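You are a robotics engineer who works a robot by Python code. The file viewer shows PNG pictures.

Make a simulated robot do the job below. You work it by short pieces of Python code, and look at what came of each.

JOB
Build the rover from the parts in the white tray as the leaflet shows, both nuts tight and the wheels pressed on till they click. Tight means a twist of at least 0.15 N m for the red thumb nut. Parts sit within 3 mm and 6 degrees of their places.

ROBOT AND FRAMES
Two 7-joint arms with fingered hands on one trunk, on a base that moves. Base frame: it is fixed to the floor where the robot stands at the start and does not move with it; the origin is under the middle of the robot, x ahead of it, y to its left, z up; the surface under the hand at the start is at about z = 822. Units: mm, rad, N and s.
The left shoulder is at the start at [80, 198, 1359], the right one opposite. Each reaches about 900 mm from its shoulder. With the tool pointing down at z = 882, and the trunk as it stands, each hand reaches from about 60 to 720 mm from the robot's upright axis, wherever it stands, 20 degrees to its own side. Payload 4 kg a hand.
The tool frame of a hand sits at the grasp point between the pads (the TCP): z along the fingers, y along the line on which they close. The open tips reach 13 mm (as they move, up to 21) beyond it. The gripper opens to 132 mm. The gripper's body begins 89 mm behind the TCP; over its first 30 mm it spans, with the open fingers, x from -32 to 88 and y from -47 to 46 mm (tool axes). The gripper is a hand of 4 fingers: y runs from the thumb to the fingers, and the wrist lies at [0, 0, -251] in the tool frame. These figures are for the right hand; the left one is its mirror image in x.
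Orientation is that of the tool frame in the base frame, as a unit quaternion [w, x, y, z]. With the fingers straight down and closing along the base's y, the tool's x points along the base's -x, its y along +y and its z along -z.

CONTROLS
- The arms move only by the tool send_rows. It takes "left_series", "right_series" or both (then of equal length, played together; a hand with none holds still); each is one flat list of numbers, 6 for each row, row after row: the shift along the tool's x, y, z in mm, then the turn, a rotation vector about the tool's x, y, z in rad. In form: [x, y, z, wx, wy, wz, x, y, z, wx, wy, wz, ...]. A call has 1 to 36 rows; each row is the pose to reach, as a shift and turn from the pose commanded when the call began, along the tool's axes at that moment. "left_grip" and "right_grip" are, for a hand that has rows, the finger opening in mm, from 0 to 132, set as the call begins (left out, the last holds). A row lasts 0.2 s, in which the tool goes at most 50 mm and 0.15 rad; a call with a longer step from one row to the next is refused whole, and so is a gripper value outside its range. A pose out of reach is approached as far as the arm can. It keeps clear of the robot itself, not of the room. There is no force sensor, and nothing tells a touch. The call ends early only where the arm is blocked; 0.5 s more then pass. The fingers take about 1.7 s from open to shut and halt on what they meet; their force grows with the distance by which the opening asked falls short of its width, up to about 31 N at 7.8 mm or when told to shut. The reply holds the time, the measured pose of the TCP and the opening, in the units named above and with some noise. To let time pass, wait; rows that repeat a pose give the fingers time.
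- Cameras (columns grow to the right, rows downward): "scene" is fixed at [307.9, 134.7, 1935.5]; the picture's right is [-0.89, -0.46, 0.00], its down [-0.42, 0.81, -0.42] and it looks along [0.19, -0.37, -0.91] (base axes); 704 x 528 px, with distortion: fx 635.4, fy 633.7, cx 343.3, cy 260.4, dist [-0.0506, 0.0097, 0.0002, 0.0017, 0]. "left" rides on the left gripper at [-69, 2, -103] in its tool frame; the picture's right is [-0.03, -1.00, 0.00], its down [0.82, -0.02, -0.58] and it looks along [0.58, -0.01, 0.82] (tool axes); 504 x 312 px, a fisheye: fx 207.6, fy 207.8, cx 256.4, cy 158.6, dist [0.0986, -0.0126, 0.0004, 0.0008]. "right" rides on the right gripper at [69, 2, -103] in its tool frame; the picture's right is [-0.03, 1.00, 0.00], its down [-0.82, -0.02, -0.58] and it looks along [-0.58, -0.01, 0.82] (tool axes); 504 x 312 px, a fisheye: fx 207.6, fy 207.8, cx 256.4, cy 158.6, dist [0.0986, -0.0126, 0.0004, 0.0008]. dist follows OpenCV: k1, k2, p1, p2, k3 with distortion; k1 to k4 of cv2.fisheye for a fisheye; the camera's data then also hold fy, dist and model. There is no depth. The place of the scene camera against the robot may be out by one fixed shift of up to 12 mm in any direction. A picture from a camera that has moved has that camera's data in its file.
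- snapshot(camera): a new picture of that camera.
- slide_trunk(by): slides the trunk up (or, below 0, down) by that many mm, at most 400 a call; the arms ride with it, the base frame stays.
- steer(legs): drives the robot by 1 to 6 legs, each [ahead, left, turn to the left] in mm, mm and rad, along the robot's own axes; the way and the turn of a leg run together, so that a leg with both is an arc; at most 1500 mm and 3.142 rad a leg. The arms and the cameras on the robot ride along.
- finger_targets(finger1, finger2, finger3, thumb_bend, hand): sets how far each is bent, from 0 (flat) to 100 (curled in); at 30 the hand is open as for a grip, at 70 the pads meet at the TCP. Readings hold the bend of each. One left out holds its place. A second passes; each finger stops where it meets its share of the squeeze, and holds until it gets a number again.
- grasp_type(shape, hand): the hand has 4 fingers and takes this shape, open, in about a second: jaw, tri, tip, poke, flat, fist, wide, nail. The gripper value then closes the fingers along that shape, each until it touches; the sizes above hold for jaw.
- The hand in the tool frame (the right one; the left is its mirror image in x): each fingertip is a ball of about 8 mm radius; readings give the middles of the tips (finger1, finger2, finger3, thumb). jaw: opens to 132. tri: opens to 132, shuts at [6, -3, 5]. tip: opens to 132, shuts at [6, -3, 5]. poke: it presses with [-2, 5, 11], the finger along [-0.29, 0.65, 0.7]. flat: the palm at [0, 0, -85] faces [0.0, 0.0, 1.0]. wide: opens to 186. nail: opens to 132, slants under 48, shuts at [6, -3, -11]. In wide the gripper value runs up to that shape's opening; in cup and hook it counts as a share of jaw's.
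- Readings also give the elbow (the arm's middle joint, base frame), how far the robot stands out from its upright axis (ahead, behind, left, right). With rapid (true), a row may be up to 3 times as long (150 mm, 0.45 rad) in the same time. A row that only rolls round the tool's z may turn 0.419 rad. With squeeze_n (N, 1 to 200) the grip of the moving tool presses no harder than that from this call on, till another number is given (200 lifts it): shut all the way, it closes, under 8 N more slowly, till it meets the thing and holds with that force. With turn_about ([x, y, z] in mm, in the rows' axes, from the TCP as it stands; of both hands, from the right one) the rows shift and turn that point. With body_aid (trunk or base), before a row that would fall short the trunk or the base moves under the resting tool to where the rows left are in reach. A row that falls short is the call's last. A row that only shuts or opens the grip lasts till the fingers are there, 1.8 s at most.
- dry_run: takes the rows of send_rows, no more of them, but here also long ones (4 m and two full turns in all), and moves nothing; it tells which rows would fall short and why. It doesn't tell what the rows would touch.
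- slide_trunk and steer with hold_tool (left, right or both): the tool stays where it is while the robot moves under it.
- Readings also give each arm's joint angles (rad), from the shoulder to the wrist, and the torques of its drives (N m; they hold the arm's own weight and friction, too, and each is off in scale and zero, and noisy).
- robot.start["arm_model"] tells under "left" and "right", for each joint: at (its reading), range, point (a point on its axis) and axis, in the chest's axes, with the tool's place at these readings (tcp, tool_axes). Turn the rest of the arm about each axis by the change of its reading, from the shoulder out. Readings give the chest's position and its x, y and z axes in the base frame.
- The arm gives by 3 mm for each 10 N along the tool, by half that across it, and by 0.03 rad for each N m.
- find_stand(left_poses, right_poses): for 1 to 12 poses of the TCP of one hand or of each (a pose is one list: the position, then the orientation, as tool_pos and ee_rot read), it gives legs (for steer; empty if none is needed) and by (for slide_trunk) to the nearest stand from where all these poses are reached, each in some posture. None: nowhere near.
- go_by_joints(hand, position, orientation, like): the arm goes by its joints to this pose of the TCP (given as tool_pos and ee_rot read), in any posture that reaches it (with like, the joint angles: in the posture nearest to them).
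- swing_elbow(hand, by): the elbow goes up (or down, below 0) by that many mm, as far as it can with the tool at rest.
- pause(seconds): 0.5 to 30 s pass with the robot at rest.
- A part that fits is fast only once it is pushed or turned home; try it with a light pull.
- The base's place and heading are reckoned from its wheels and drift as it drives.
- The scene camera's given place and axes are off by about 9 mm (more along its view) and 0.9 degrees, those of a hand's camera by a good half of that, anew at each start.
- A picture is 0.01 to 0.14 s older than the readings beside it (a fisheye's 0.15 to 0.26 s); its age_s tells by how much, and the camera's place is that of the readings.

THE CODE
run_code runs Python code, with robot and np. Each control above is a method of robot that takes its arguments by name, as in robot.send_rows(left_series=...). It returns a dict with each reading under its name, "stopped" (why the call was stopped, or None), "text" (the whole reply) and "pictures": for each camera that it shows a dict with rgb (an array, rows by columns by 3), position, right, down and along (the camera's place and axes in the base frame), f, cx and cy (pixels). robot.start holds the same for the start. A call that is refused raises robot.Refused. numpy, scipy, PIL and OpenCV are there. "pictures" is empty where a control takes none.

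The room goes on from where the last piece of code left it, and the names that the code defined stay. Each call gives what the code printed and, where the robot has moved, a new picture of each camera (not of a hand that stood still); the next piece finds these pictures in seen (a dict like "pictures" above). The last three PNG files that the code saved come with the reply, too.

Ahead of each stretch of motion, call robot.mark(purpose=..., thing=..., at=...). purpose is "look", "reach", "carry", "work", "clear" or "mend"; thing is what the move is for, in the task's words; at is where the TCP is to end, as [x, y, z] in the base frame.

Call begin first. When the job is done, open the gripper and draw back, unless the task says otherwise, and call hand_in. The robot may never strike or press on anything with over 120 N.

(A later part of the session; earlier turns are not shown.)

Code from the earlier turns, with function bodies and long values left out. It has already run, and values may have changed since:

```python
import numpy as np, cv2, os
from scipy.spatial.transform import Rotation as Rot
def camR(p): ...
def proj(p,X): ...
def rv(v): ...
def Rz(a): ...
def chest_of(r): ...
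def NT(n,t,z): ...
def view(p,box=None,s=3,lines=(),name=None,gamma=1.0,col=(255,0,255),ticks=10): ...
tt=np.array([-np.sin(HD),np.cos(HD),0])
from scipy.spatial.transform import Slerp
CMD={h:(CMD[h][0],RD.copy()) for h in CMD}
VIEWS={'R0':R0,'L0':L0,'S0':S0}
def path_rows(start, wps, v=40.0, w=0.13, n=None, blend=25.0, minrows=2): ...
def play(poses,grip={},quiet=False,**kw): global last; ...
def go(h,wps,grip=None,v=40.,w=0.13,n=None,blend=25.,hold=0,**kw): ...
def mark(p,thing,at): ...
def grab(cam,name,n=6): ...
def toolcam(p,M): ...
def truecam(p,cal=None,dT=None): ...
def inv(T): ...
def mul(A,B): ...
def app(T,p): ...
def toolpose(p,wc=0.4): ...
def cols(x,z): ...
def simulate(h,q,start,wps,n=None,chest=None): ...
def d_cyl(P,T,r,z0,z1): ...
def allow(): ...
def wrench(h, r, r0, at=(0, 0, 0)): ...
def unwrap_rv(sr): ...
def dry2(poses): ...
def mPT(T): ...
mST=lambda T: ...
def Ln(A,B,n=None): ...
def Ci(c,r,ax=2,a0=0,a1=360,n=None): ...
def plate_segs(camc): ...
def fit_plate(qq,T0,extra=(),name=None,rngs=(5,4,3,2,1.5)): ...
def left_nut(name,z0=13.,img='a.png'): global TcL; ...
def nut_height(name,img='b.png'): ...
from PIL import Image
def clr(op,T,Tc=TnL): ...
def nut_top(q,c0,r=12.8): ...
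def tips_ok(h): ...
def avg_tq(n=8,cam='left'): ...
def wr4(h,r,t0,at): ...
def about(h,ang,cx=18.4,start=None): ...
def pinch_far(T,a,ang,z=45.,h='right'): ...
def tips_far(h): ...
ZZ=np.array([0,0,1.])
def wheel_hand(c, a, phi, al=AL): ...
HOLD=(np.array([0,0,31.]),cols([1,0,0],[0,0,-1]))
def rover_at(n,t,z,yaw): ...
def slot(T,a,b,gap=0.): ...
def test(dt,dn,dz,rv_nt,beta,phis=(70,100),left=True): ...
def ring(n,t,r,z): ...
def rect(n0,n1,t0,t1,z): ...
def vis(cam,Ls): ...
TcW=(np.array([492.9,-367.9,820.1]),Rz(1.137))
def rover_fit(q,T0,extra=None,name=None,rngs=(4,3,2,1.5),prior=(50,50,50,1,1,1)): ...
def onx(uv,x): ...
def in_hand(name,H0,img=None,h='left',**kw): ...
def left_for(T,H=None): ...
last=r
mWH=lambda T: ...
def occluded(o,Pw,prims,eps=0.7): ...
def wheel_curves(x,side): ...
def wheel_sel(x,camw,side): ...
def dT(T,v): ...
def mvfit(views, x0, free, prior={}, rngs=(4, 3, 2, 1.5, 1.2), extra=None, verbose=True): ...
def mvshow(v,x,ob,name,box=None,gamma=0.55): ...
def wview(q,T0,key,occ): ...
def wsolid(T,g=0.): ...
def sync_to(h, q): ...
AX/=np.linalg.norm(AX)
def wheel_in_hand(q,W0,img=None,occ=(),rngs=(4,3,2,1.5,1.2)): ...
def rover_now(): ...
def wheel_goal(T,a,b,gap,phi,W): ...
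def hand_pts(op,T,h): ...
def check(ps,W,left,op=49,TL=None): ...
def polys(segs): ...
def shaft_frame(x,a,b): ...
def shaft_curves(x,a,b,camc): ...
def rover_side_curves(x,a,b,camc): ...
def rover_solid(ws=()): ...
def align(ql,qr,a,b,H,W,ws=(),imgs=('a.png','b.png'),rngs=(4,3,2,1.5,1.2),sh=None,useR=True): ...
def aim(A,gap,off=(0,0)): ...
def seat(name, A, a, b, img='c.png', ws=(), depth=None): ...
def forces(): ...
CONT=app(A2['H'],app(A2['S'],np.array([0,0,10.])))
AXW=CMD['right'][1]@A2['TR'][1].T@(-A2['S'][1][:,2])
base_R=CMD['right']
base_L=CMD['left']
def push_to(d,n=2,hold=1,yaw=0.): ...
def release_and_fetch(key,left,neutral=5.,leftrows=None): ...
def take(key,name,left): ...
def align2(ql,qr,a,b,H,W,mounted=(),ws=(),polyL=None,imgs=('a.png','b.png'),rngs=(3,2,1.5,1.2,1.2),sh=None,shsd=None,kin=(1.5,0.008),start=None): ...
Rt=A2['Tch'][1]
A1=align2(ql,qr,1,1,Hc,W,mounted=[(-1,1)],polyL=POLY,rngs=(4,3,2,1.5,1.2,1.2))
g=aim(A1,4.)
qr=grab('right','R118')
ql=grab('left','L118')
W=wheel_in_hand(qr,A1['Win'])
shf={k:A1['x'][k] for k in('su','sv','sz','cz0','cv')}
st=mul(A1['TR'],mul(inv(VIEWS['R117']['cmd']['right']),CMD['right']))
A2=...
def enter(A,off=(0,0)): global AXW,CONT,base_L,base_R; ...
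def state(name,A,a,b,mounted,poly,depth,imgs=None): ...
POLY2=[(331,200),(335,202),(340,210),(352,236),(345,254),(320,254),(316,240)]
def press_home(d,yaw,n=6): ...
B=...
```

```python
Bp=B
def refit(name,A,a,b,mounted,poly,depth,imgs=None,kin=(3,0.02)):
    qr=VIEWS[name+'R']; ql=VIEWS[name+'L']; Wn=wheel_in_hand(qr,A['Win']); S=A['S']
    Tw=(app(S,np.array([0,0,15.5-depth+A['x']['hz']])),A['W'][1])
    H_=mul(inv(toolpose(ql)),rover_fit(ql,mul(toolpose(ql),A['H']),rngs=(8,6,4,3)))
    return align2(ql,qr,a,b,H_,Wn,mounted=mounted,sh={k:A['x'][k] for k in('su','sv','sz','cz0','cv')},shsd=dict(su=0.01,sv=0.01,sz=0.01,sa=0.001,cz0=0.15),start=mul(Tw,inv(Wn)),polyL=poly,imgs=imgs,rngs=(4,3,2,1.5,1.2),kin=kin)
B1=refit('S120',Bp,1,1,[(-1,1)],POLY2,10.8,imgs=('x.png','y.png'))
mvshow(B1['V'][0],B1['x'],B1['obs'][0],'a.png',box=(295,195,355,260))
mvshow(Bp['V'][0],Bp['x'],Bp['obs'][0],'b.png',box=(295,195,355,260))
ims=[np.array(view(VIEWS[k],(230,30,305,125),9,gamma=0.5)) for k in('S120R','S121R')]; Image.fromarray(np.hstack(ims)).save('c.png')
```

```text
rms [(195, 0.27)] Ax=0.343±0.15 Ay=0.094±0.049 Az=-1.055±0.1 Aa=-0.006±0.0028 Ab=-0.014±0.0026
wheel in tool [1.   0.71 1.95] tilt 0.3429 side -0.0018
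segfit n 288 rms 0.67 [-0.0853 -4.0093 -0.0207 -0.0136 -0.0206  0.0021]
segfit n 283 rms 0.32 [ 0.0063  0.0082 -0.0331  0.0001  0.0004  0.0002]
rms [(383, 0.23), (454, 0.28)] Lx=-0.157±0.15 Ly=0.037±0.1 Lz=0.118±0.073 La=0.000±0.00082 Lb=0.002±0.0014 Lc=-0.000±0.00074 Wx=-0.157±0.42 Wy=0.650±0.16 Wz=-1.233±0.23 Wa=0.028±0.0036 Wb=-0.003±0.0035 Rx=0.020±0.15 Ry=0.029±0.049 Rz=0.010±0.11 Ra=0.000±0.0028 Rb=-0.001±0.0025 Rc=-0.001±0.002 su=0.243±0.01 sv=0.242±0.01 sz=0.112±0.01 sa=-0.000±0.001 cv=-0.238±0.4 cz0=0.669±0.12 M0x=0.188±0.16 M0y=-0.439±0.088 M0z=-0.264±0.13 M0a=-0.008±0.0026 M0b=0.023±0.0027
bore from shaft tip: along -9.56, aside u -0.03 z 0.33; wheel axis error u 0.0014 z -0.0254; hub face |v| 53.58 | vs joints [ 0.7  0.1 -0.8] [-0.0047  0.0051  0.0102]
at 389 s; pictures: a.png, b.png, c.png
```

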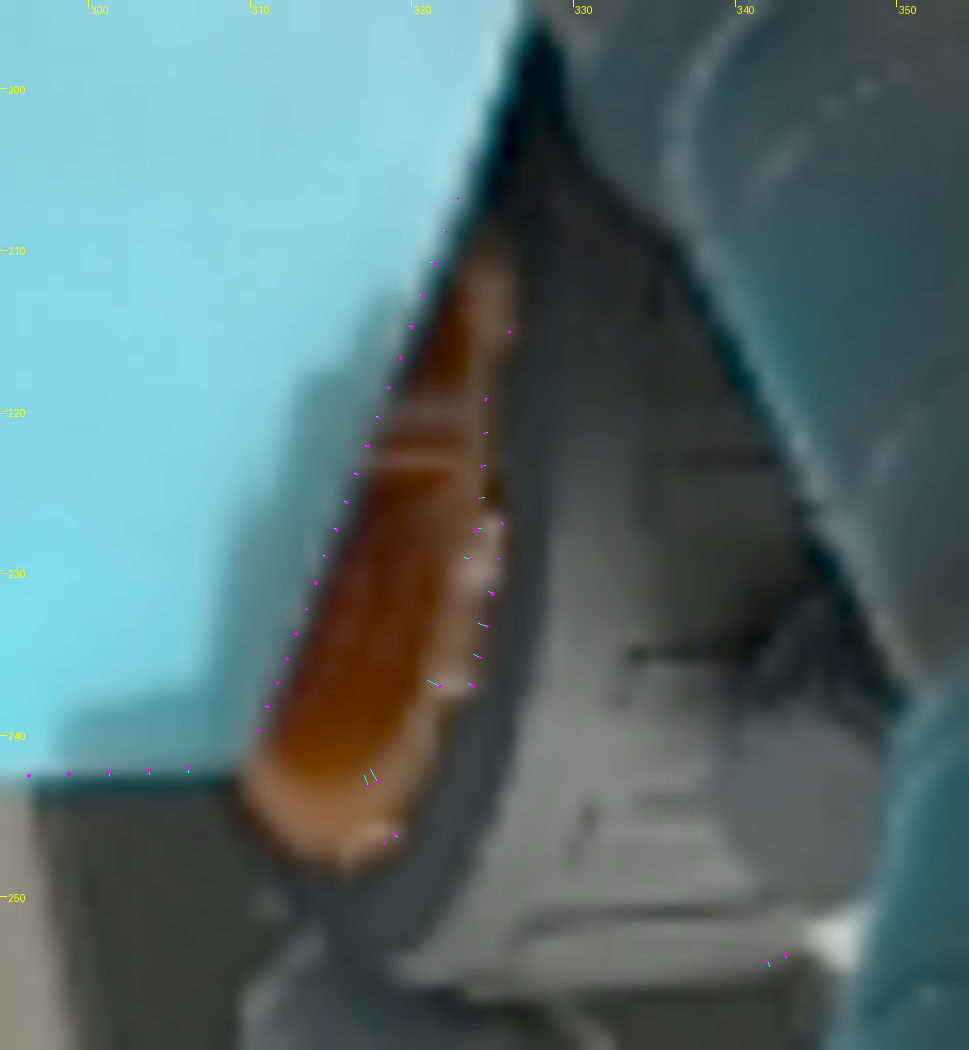

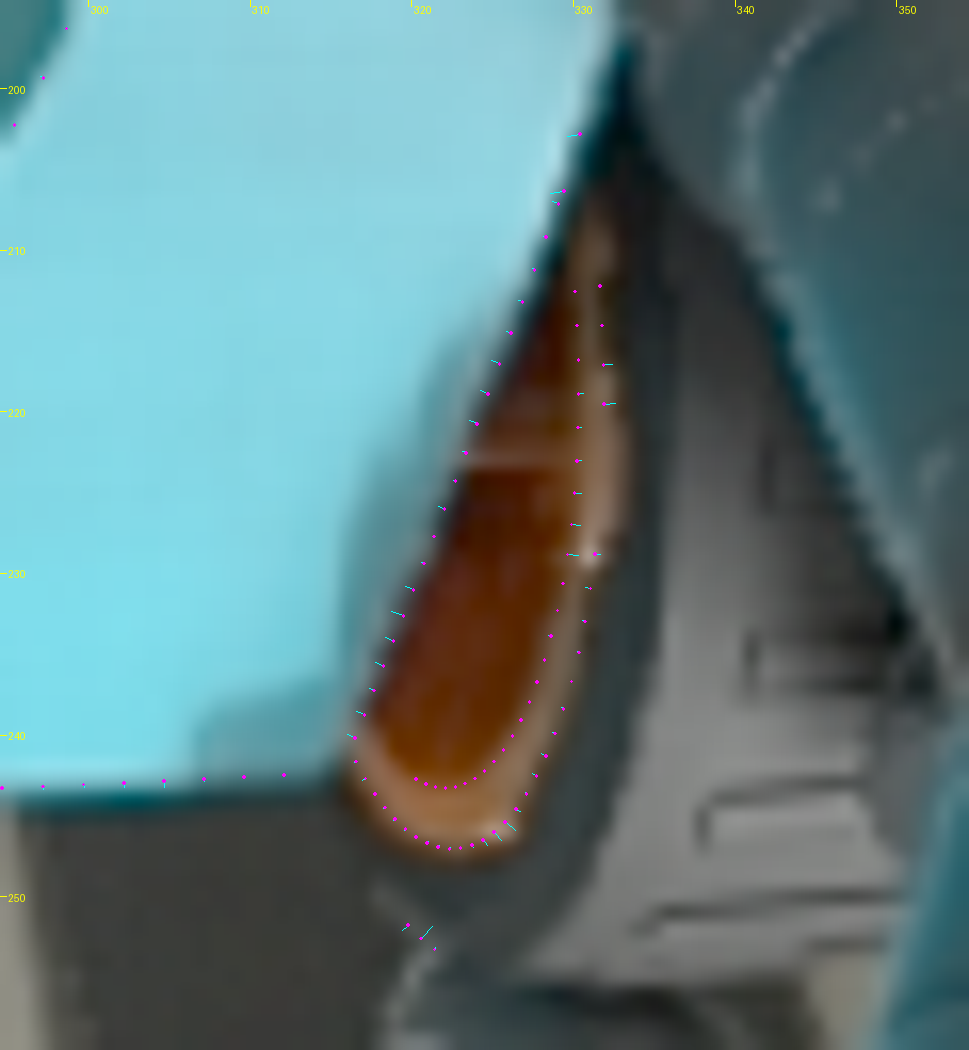

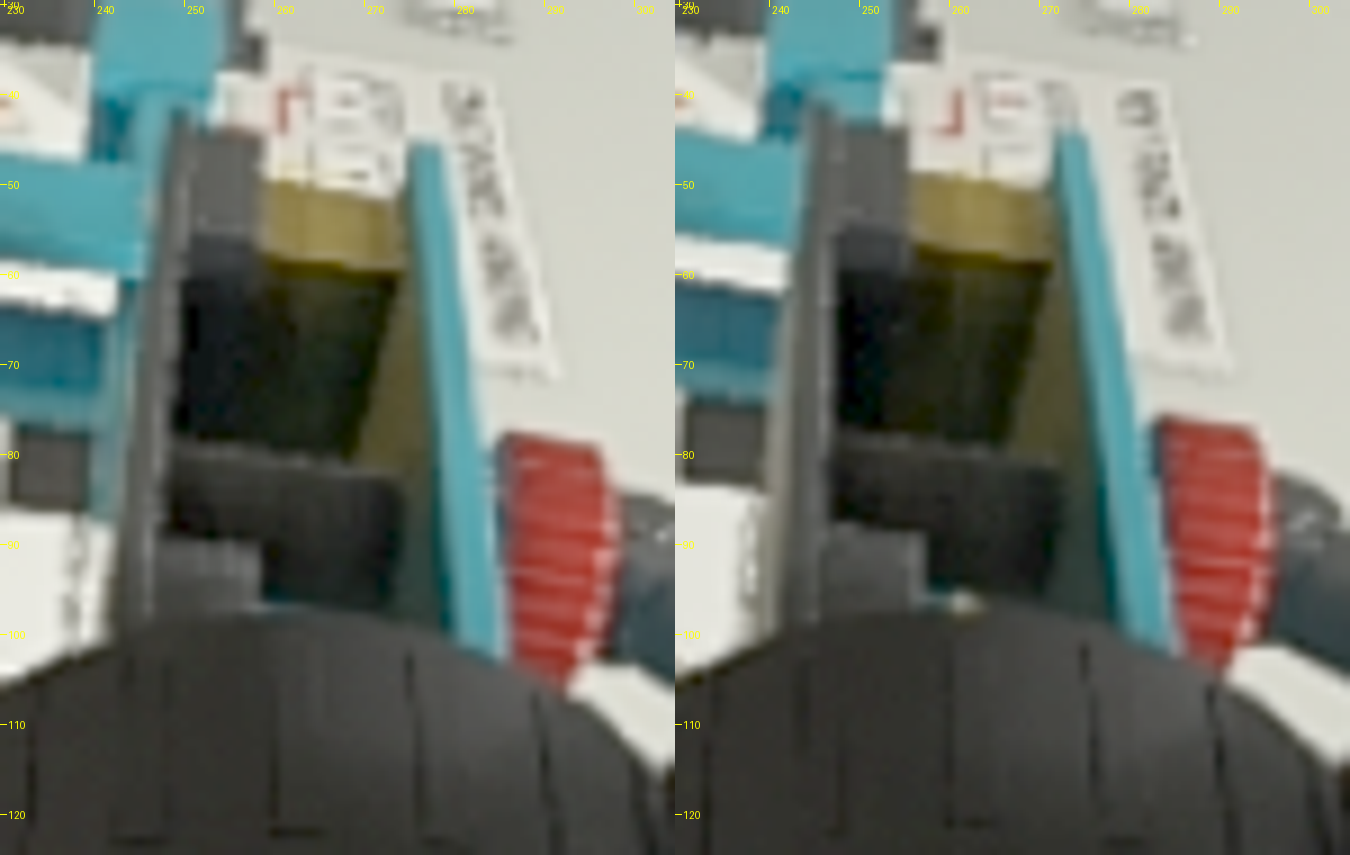

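```python
Hc=Bp['H']
rows,pre=release_and_fetch('W2',['W2','W1'],neutral=5.)
TAc=rover_at(578,458,931,0.); 
wL=[left_for(rover_at(578,445,931,np.pi-1.1)),left_for(rover_at(578,440,931,np.pi-2.2)),left_for(TAc)]
psL=[CMD['left']]*9+path_rows(CMD['left'],wL,v=25,w=0.14,blend=10)
print(len(rows),len(psL))
N=max(len(rows),len(psL)); rr=rows+[rows[-1]]*(N-len(rows))
def rover_clear(TL,TR,op,ws):
    T=mul(TL,Hc); pts=hand_pts(op,TR,'right'); d=[]
    for p,r in pts:
        q=app(inv(T),p); e=np.maximum(np.abs(q-[0,0,27])-[78,63,27],0); d.append(np.linalg.norm(e)-r)
        for a,b in ws: d.append(d_cyl(p,mul(T,(np.array([a*62.3,b*67,15]),cols([0,0,1],[0,1,0]))),32.5,-13,13)-r)
    return min(d)
print([int(rover_clear(L_,R_,63,[(1,1),(-1,1)])) for L_,R_ in zip(psL,rr)])
qs,e,m_=simulate('left',last['left_joint angles'],CMD['left'],wL,chest=chest_of(last)); print(qs[-1].round(2),e,m_.round(2))
dry2({'left':psL[:36],'right':rr[:36]});
```

```text
rack [114, 112, 109, 101, 94, 87, 81, 75, 68, 62, 56, 51, 46, 42, 39, 28, 21, 18, 13, 13]
left hand [19, 33, 45, 50, 51, 55, 63, 74, 81, 90, 102, 114, 124, 131, 139, 145, 151, 157, 163, 165]
lowest [878, 879, 881, 884, 884, 884, 885, 886, 886, 887, 889, 890, 893, 895, 893, 882, 869, 856, 847, 844]
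24 34
[-1, -1, -1, -1, 1, 17, 26, 35, 44, 55, 62, 56, 49, 47, 51, 51, 64, 82, 98, 116, 117, 114, 110, 107, 108, 112, 121, 132, 142, 149, 152, 152, 149, 148]
[ 0.02 -0.68  1.43  1.25  1.15 -2.73 -0.42] 0.002693449336587541 [1.83 0.34 0.1  1.18 1.66 0.12 0.44]
every row is in reach
at 389 s; pictures: scene
```

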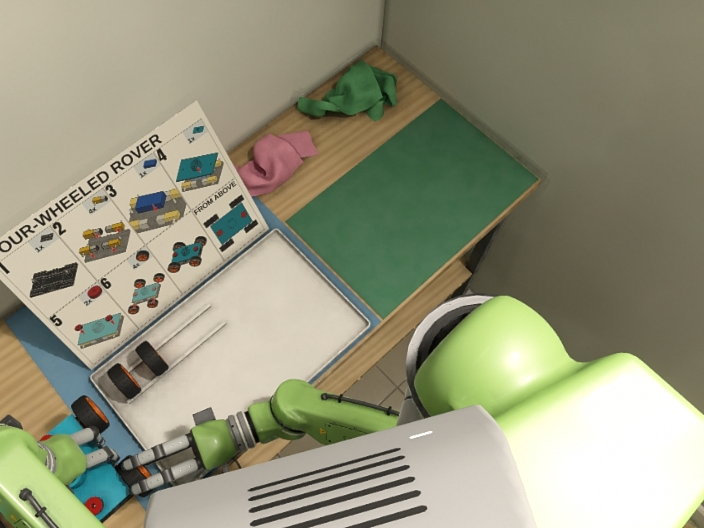

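```python
mark('reach','wheel',pre[0])
play({'right':rr,'left':psL},{'right':64})
Hc=in_hand('L122',Hc); print(allow())
view(VIEWS['L122'],None,2.6,name='c.png',gamma=0.6,ticks=20)
if not last['stopped']: W=take('W2','R122',['W1'])
```

```text
right NT [683.5 232.8 869.7] err [ 0.3  0.3 -1.2] rot [-0.003 -0.003 -0.007] open 64.3 q [ 0.12 -0.08  0.93  0.47  1.71 -1.89  0.33]
left NT [579.4 463.2 952.6] err [ 0.5  0.2 -0.7] rot [0.003 0.004 0.001] open 81.6 q [ 0.02 -0.62  1.31  1.36  1.28 -2.88 -0.29]
t 396.1 stopped None chest z 1340.3
segfit n 293 rms 0.32 [-0.34   -0.2787  0.1437  0.      0.001   0.017 ]
tool in chassis [ 0.87  5.32 22.14] tilt [-0.0194  0.0054  0.0013] world [578.3 458.8 930.7] [ 0.021 -0.003  1.   ]
tips in chassis [[-16.9, -48.4, 16.4], [18.9, -48.2, 15.9], [18.5, 47.3, 17.7], [-17.6, 53.5, 18.4]]
[('left', [2.618, -3.491]), ('right', [2.793, -3.491])]
rms [(222, 0.24)] Ax=0.188±0.18 Ay=-0.356±0.049 Az=-0.254±0.14 Aa=-0.004±0.0031 Ab=-0.004±0.0029
wheel in tool [ 7.04 -0.15 40.75] tilt 0.4505 side -0.0023
wheel at [683.1 272.8 858.9] [ 0.013  1.    -0.004]
[[17.7, 33.3, 4.8], [-18.1, 32.4, 5.0], [-17.5, -31.9, 4.8], [18.7, -32.2, 5.0]] 49.9
rms [(201, 0.14)] Ax=0.235±0.15 Ay=-0.432±0.049 Az=0.494±0.098 Aa=-0.005±0.0026 Ab=-0.007±0.0023
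wheel in tool [0.71 0.37 3.17] tilt 0.3825 side 0.0051
at 399 s; pictures: scene, right, left, c.png, a.png, b.png
```

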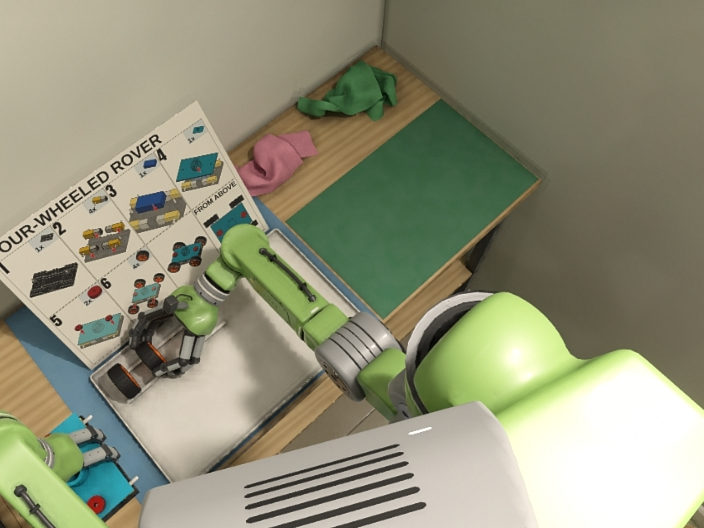

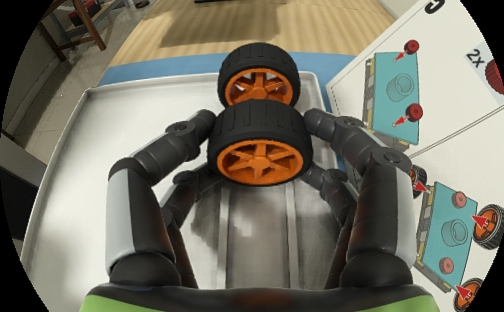

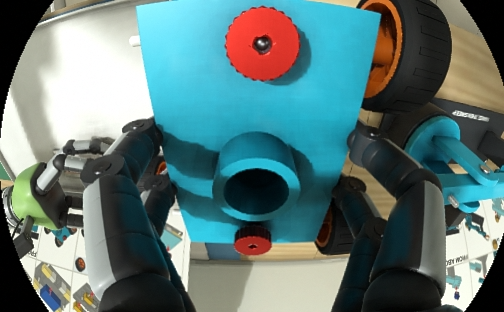

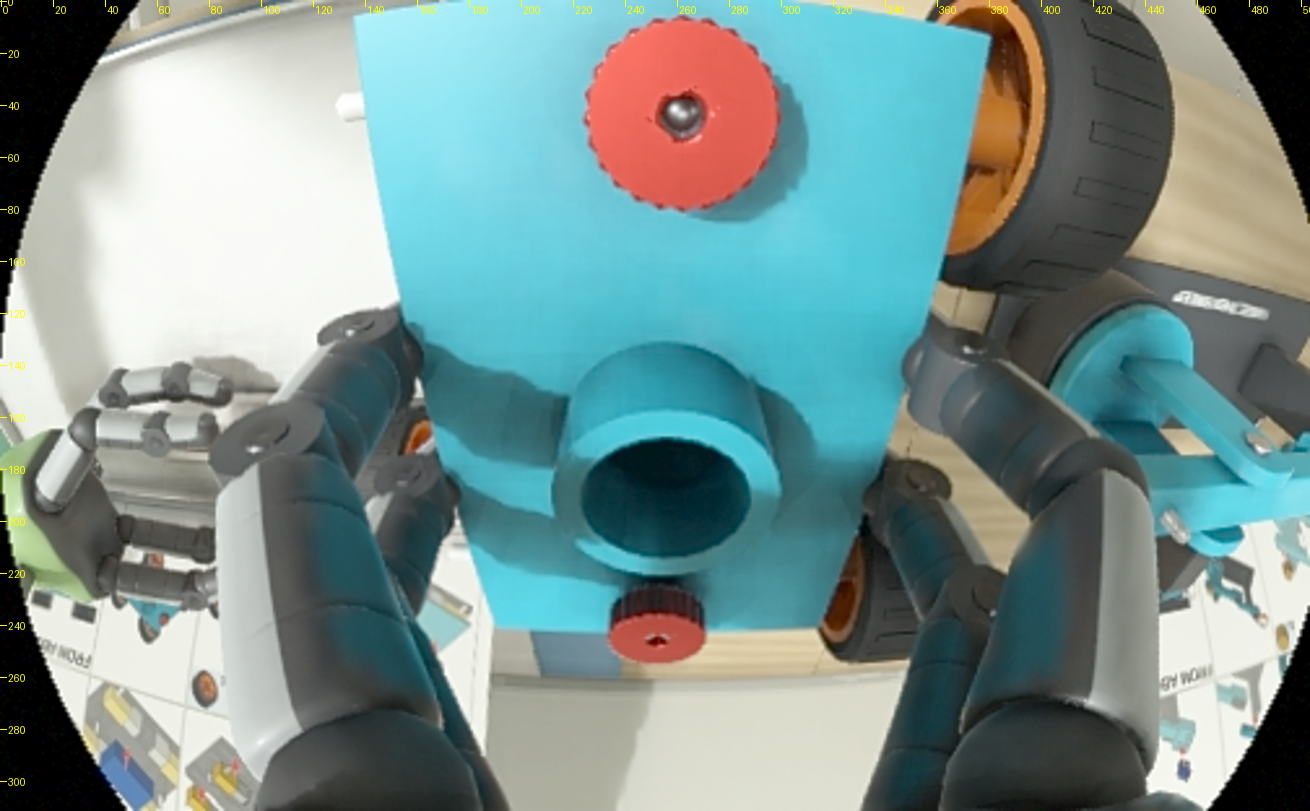

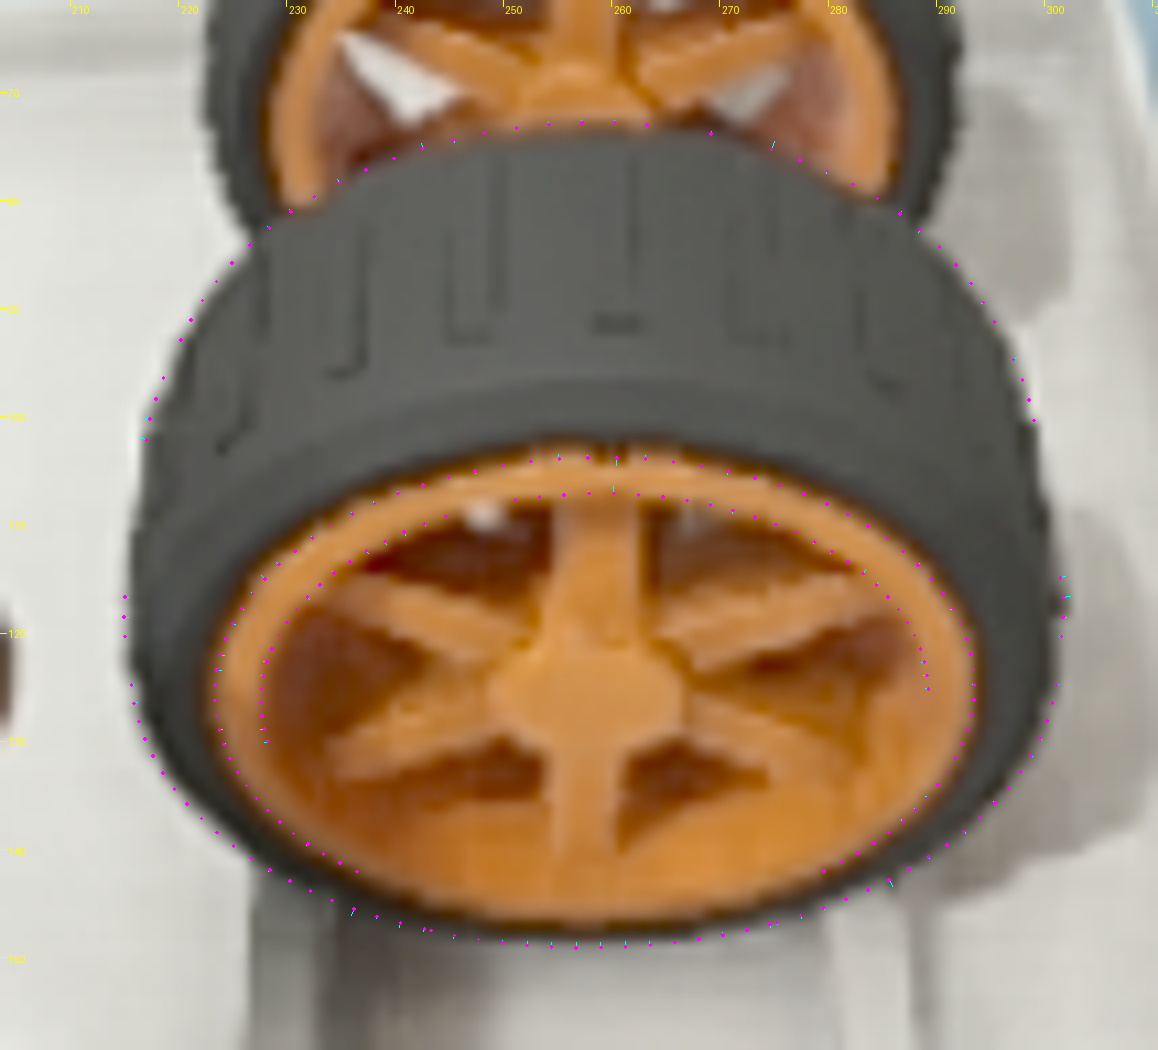

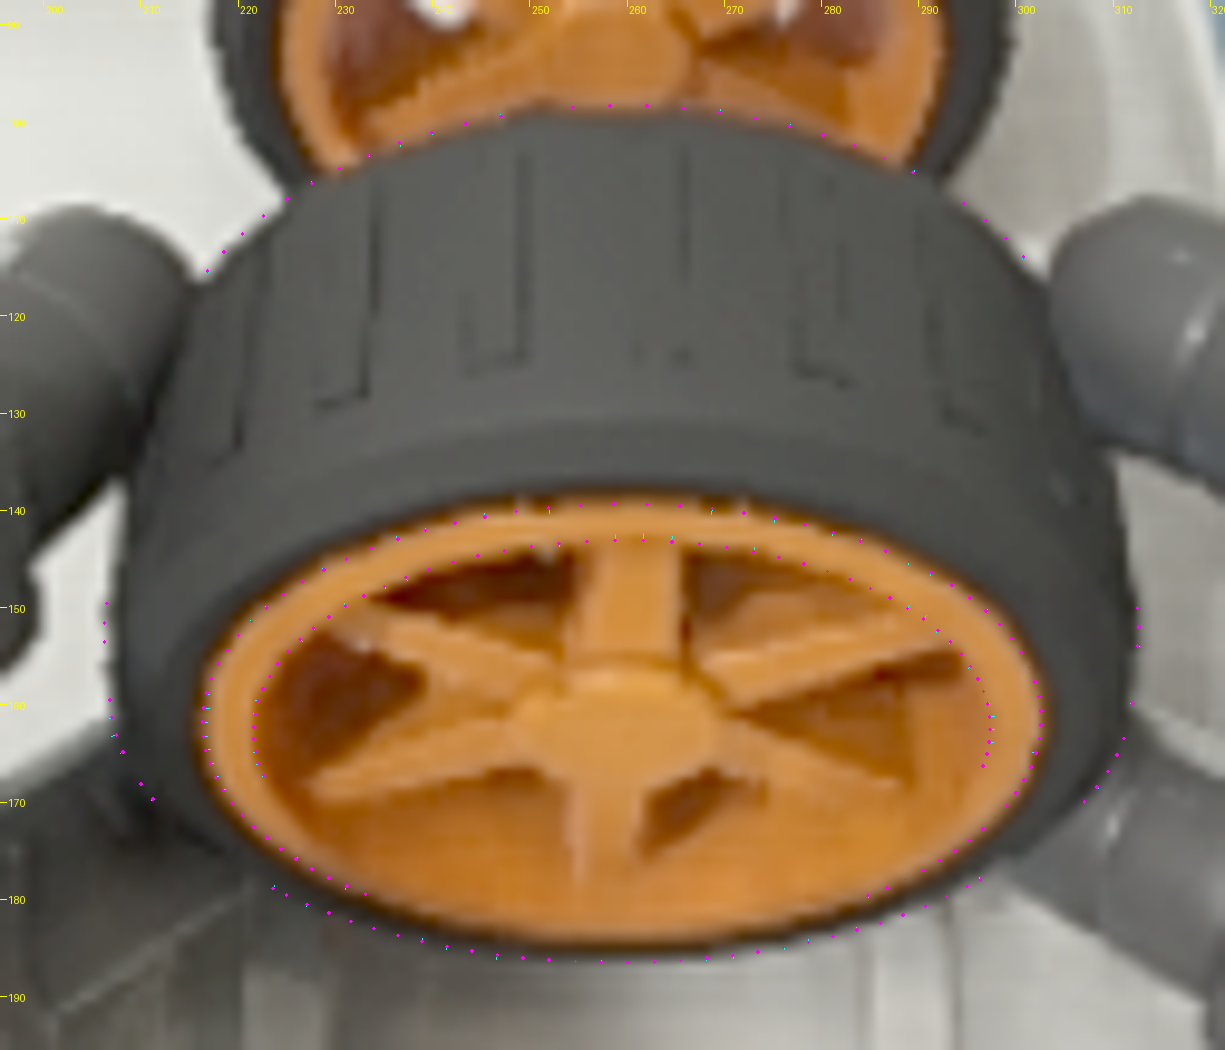

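```python
Wp=(W[0],W[1]@rv([0,-0.025,0])); T=rover_now(); P,R=CMD['right']
so=wheel_goal(T,1,-1,46,np.radians(70),Wp); fin=wheel_goal(T,1,-1,0,np.radians(70),Wp)
mid=Slerp([0,1],Rot.from_matrix([R,so[1]]))(0.3).as_matrix()
wps=[(P+ZZ*52-AX*3,R),(NT(655,275,945),mid),so]
ps=path_rows(CMD['right'],wps,v=26,w=0.125,blend=22); check(ps+[fin],W,['W1'])
r=dry2({'right':ps+path_rows(so,[fin,(fin[0]+tt*15,fin[1])])})
```

```text
rack [32, 37, 39, 38, 39, 41, 38, 33, 30, 28, 24, 23, 22, 21, 26]
left hand [140, 134, 127, 120, 113, 106, 98, 89, 81, 74, 66, 58, 52, 49, 18]
lowest [840, 859, 882, 893, 900, 905, 905, 901, 898, 895, 891, 888, 885, 885, 885]
every row is in reach
at 399 s; pictures: scene
```

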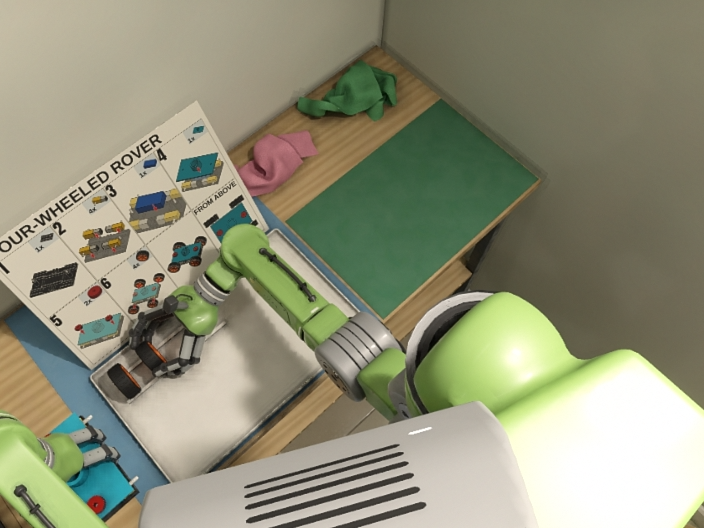

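```python
mark('carry','wheel',so[0]); play({'right':ps+[ps[-1]]*2})
qr=grab('right','R123'); ql=grab('left','L123'); FREE=dict(last)
W=wheel_in_hand(qr,Wp); Hc=in_hand('L123',Hc); ql=VIEWS['L123']
view(qr,(170,0,350,130),7,name='b.png',gamma=0.55); view(ql,(90,140,210,260),9,name='a.png',gamma=0.55)
```

```text
right NT [640.8 341.5 946. ] err [ 1.2 -1.1  1.2] rot [0.    0.001 0.003] open 49.9 q [-0.16 -0.52  0.87  1.11  1.84 -1.26 -0.94]
t 402.9 stopped None chest z 1340.3
rms [(197, 0.26)] Ax=-0.380±0.14 Ay=0.042±0.048 Az=0.128±0.1 Aa=0.004±0.0027 Ab=-0.000±0.0024
wheel in tool [0.39 0.41 3.42] tilt 0.3573 side 0.0016
segfit n 284 rms 0.32 [-0.0652 -0.0543  0.1748  0.0003 -0.0023  0.0021]
tool in chassis [ 0.89  5.33 21.98] tilt [-0.0217  0.0075  0.0015] world [578.1 458.1 931. ] [0.02  0.003 1.   ]
tips in chassis [[-17.2, -48.2, 16.4], [18.9, -48.2, 15.7], [18.6, 47.3, 17.6], [-17.6, 53.5, 18.3]]
at 403 s; pictures: scene, right, b.png, a.png
```

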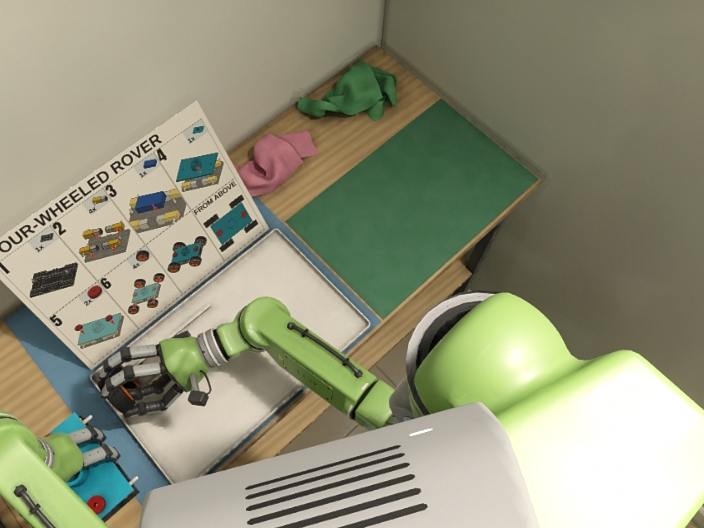

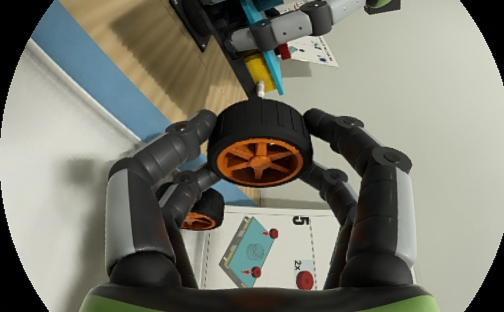

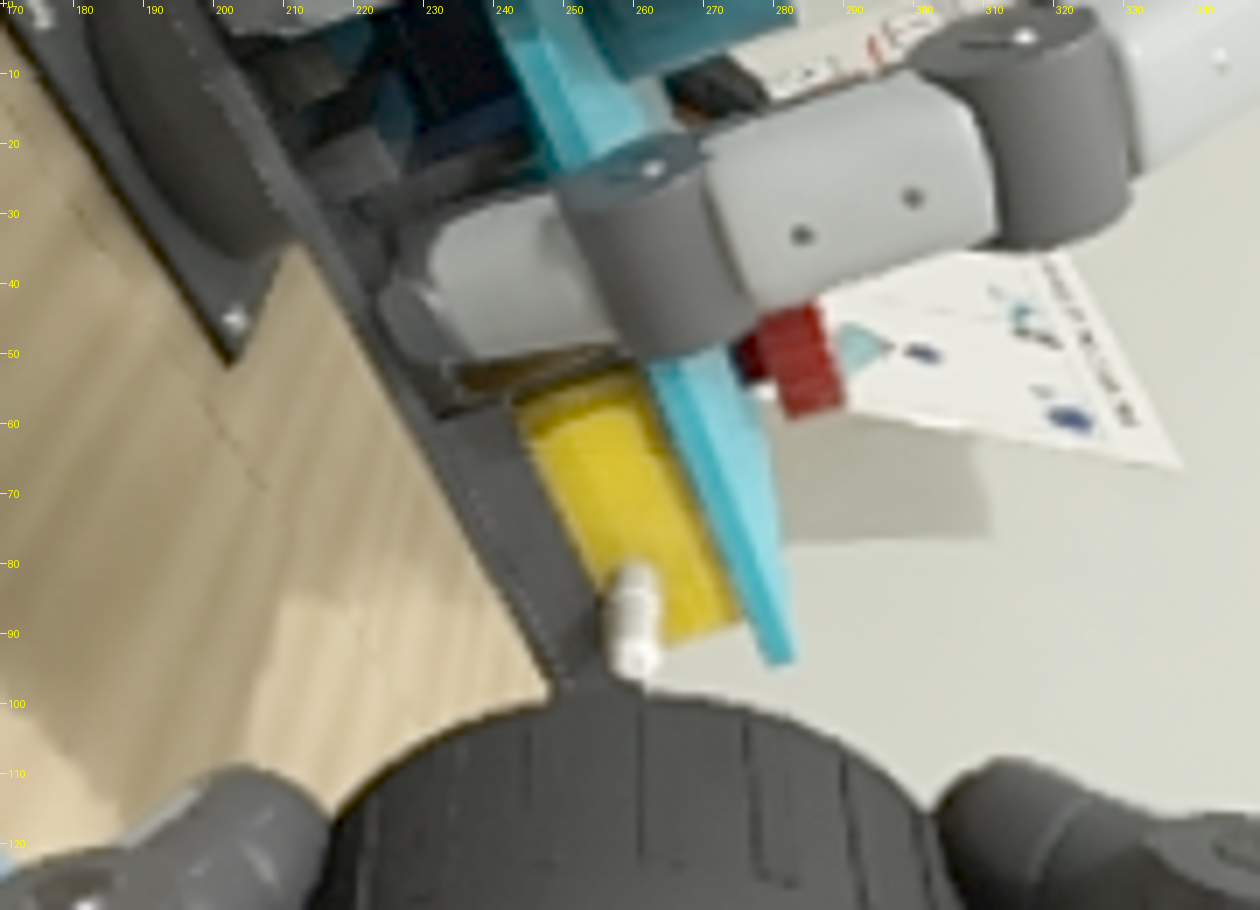

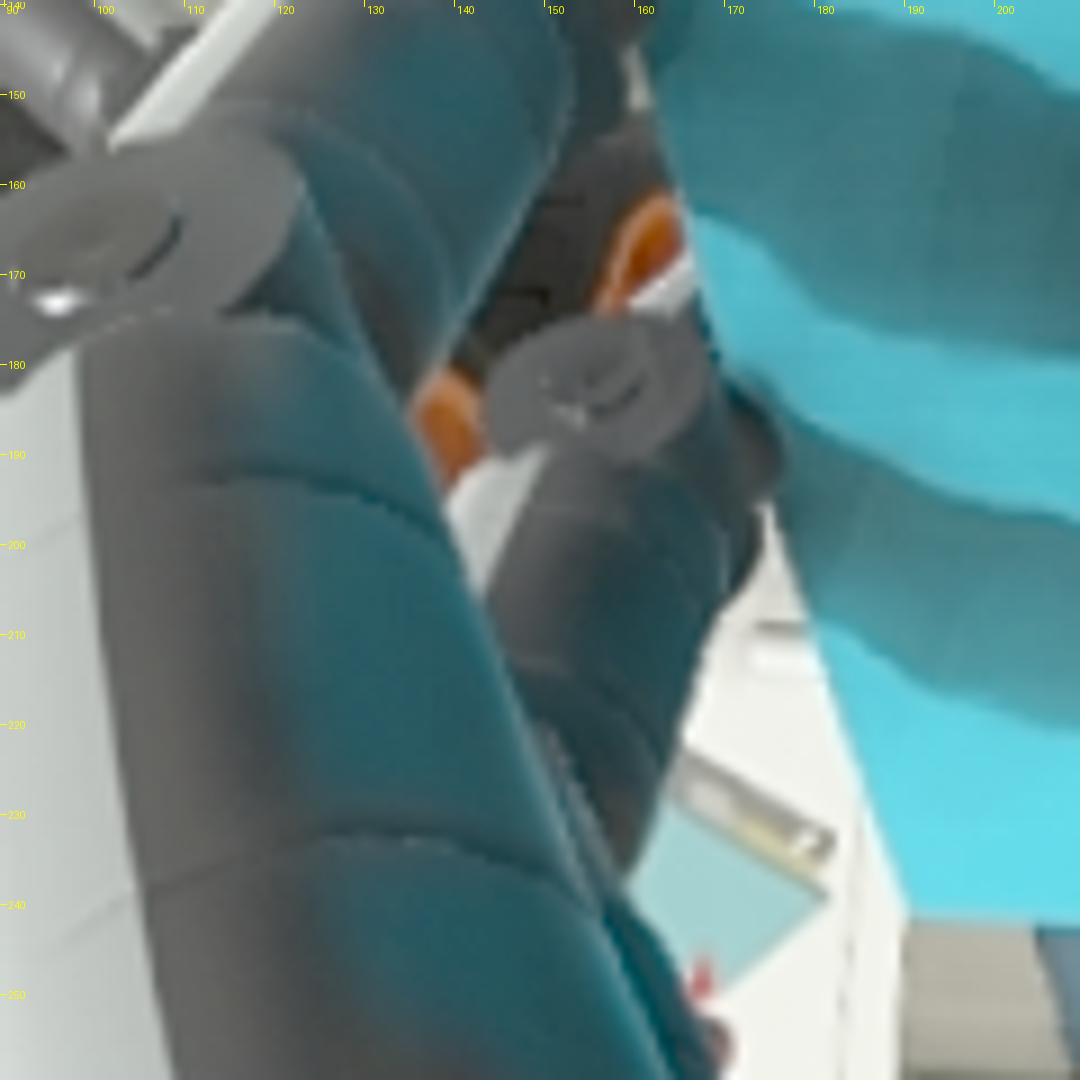

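```python
KOFF=(np.zeros(3),Rt@np.array([0.002,0.006,0.002]))
A1=align2(ql,qr,1,-1,Hc,W,ws=[(1,1),(-1,1)],polyL=[(135,183),(139,179),(143,182),(143,188),(139,191)],rngs=(4,3,2,1.5,1.2,1.2),kin=(2,0.008))
mvshow(A1['V'][0],A1['x'],A1['obs'][0],'a.png',box=(120,165,200,245))
cam=A1['V'][1][0](A1['x']); view(cam,(240,68,290,105),24,name='c.png',gamma=0.8,ticks=5,lines=shaft_curves(A1['x'],1,-1,np.array(cam['position']))+[(np.array([app(A1['W'],np.array([0,0,z])) for z in(13,40,70)]),(0,255,0))]);
```

```text
segfit n 285 rms 0.32 [-0.0009 -0.0004 -0.0006 -0.      0.0001  0.    ]
rms [(252, 0.25), (315, 0.26)] Lx=-0.034±0.15 Ly=0.010±0.096 Lz=0.065±0.069 La=-0.000±0.00086 Lb=0.001±0.0014 Lc=-0.000±0.00078 Wx=-1.350±0.7 Wy=-1.591±0.28 Wz=-0.261±0.61 Wa=-0.004±0.0042 Wb=-0.003±0.0073 Rx=-0.011±0.14 Ry=0.014±0.047 Rz=0.020±0.099 Ra=0.000±0.0027 Rb=-0.001±0.0023 Rc=0.001±0.0025 su=-0.332±0.5 sv=0.400±0.5 sz=0.074±0.21 sa=-0.001±0.0099 cv=-0.372±0.38 cz0=0.509±0.19
bore from shaft tip: along 37.30, aside u 1.75 z -1.74; wheel axis error u -0.0025 z 0.0018; hub face |v| 100.60 | vs joints [ 0.7 -0.2 -1.9] [ 0.0022  0.0008 -0.0048]
at 403 s; pictures: b.png, a.png, c.png
```

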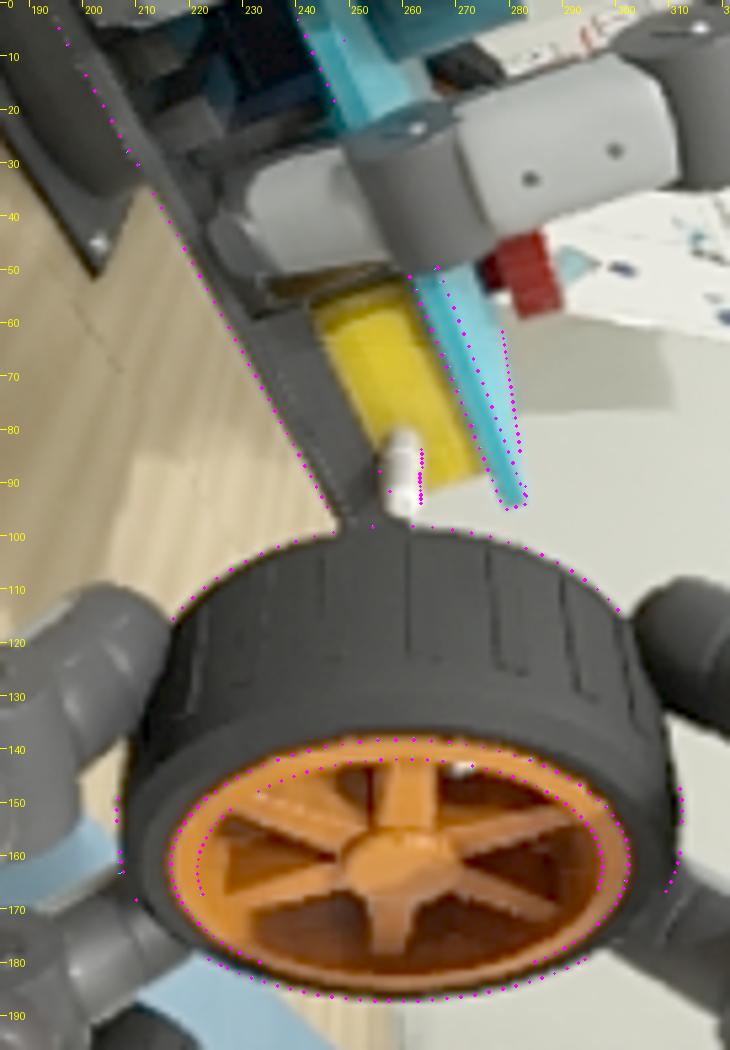

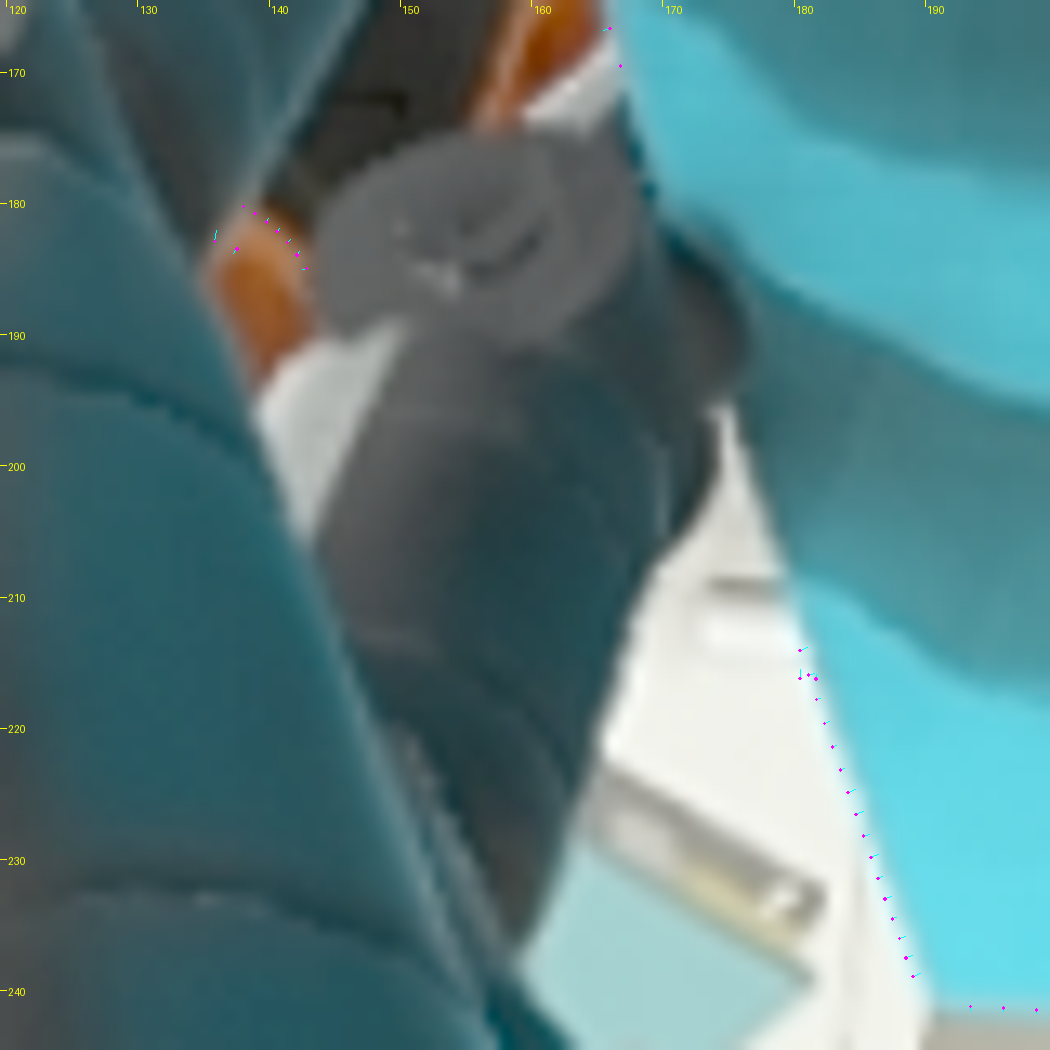

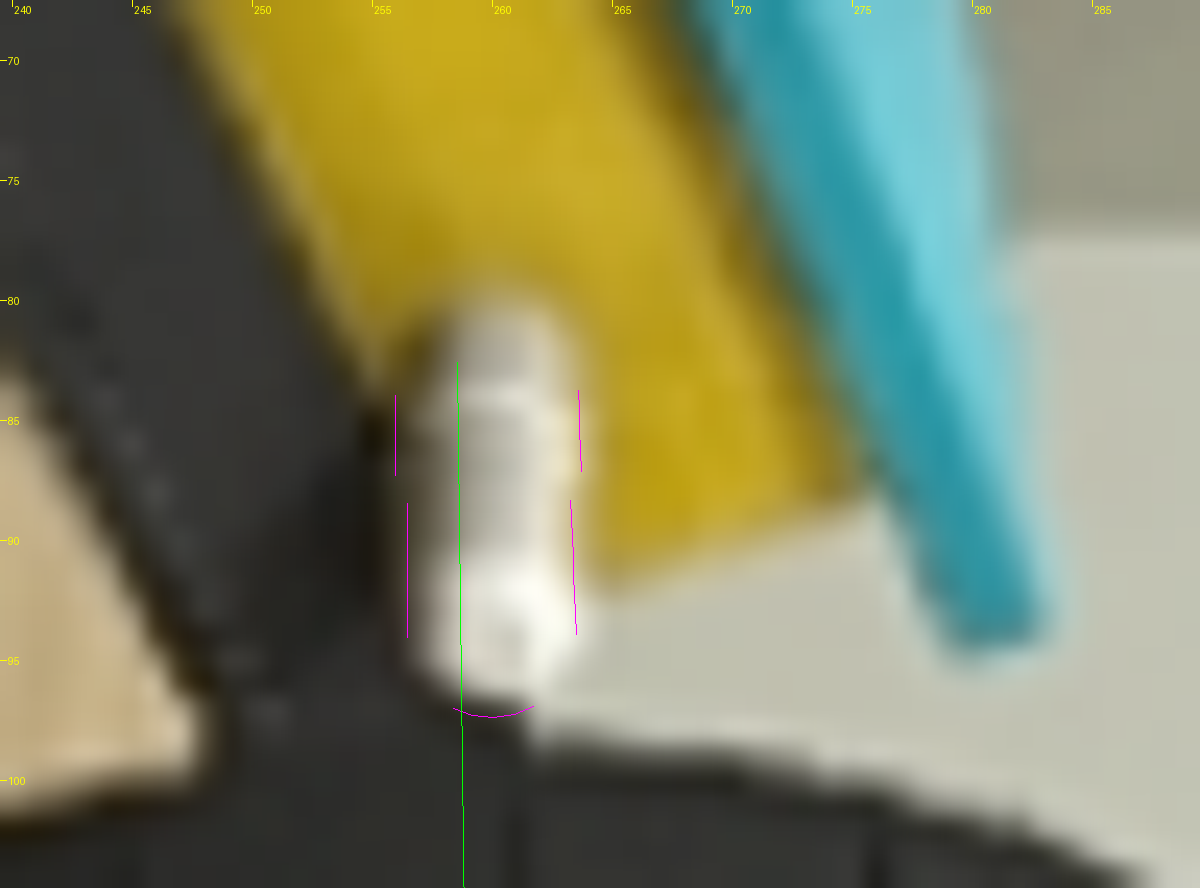

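```python
x=A1['x']; cam=A1['V'][0][0](x)
I1=view(cam,(165,200,190,222),30,gamma=1.6,ticks=5,lines=shaft_curves(x,1,-1,np.array(cam['position'])))
def chcam(k):
    q=VIEWS[k]; Tch=rover_fit(q,mul(toolpose(q),Hc),rngs=(6,4,3,2,1.5)); c=truecam(q); return toolcam(c,mul(inv(Tch),(np.array(c['position']),camR(c))))
c2=chcam('S121L'); I2=view(c2,(165,203,190,225),30,gamma=1.0,ticks=5,lines=shaft_curves(x,1,-1,np.array(c2['position'])))
Image.fromarray(np.hstack([np.array(I1),np.array(I2)])).save('a.png')
q=VIEWS['L100']; Tch=rover_fit(q,TcW); c=truecam(q); c3=toolcam(c,mul(inv(Tch),(np.array(c['position']),camR(c))))
x_=dict(x,su=0,sv=0,sz=0.2)
Is=[]
for a_,b_ in((1,-1),(1,1),(-1,-1),(-1,1)):
    uv=proj(c3,np.array([[a_*62.3,b_*59,15]]))[0].round(); Is.append(np.array(view(c3,(uv[0]-11,uv[1]-9,uv[0]+11,uv[1]+9),30,gamma=0.9,ticks=5,lines=shaft_curves(x_,a_,b_,np.array(c3['position'])))))
Image.fromarray(np.vstack([np.hstack(Is[:2]),np.hstack(Is[2:])])).save('b.png')
```

```text
segfit n 286 rms 0.31 [ 0.4154  0.3172 -0.359  -0.0004  0.0004 -0.0189]
segfit n 338 rms 0.28 [ 0.442  -0.6718  1.4692 -0.0107  0.0006  0.0021]
at 403 s; pictures: a.png, b.png
```

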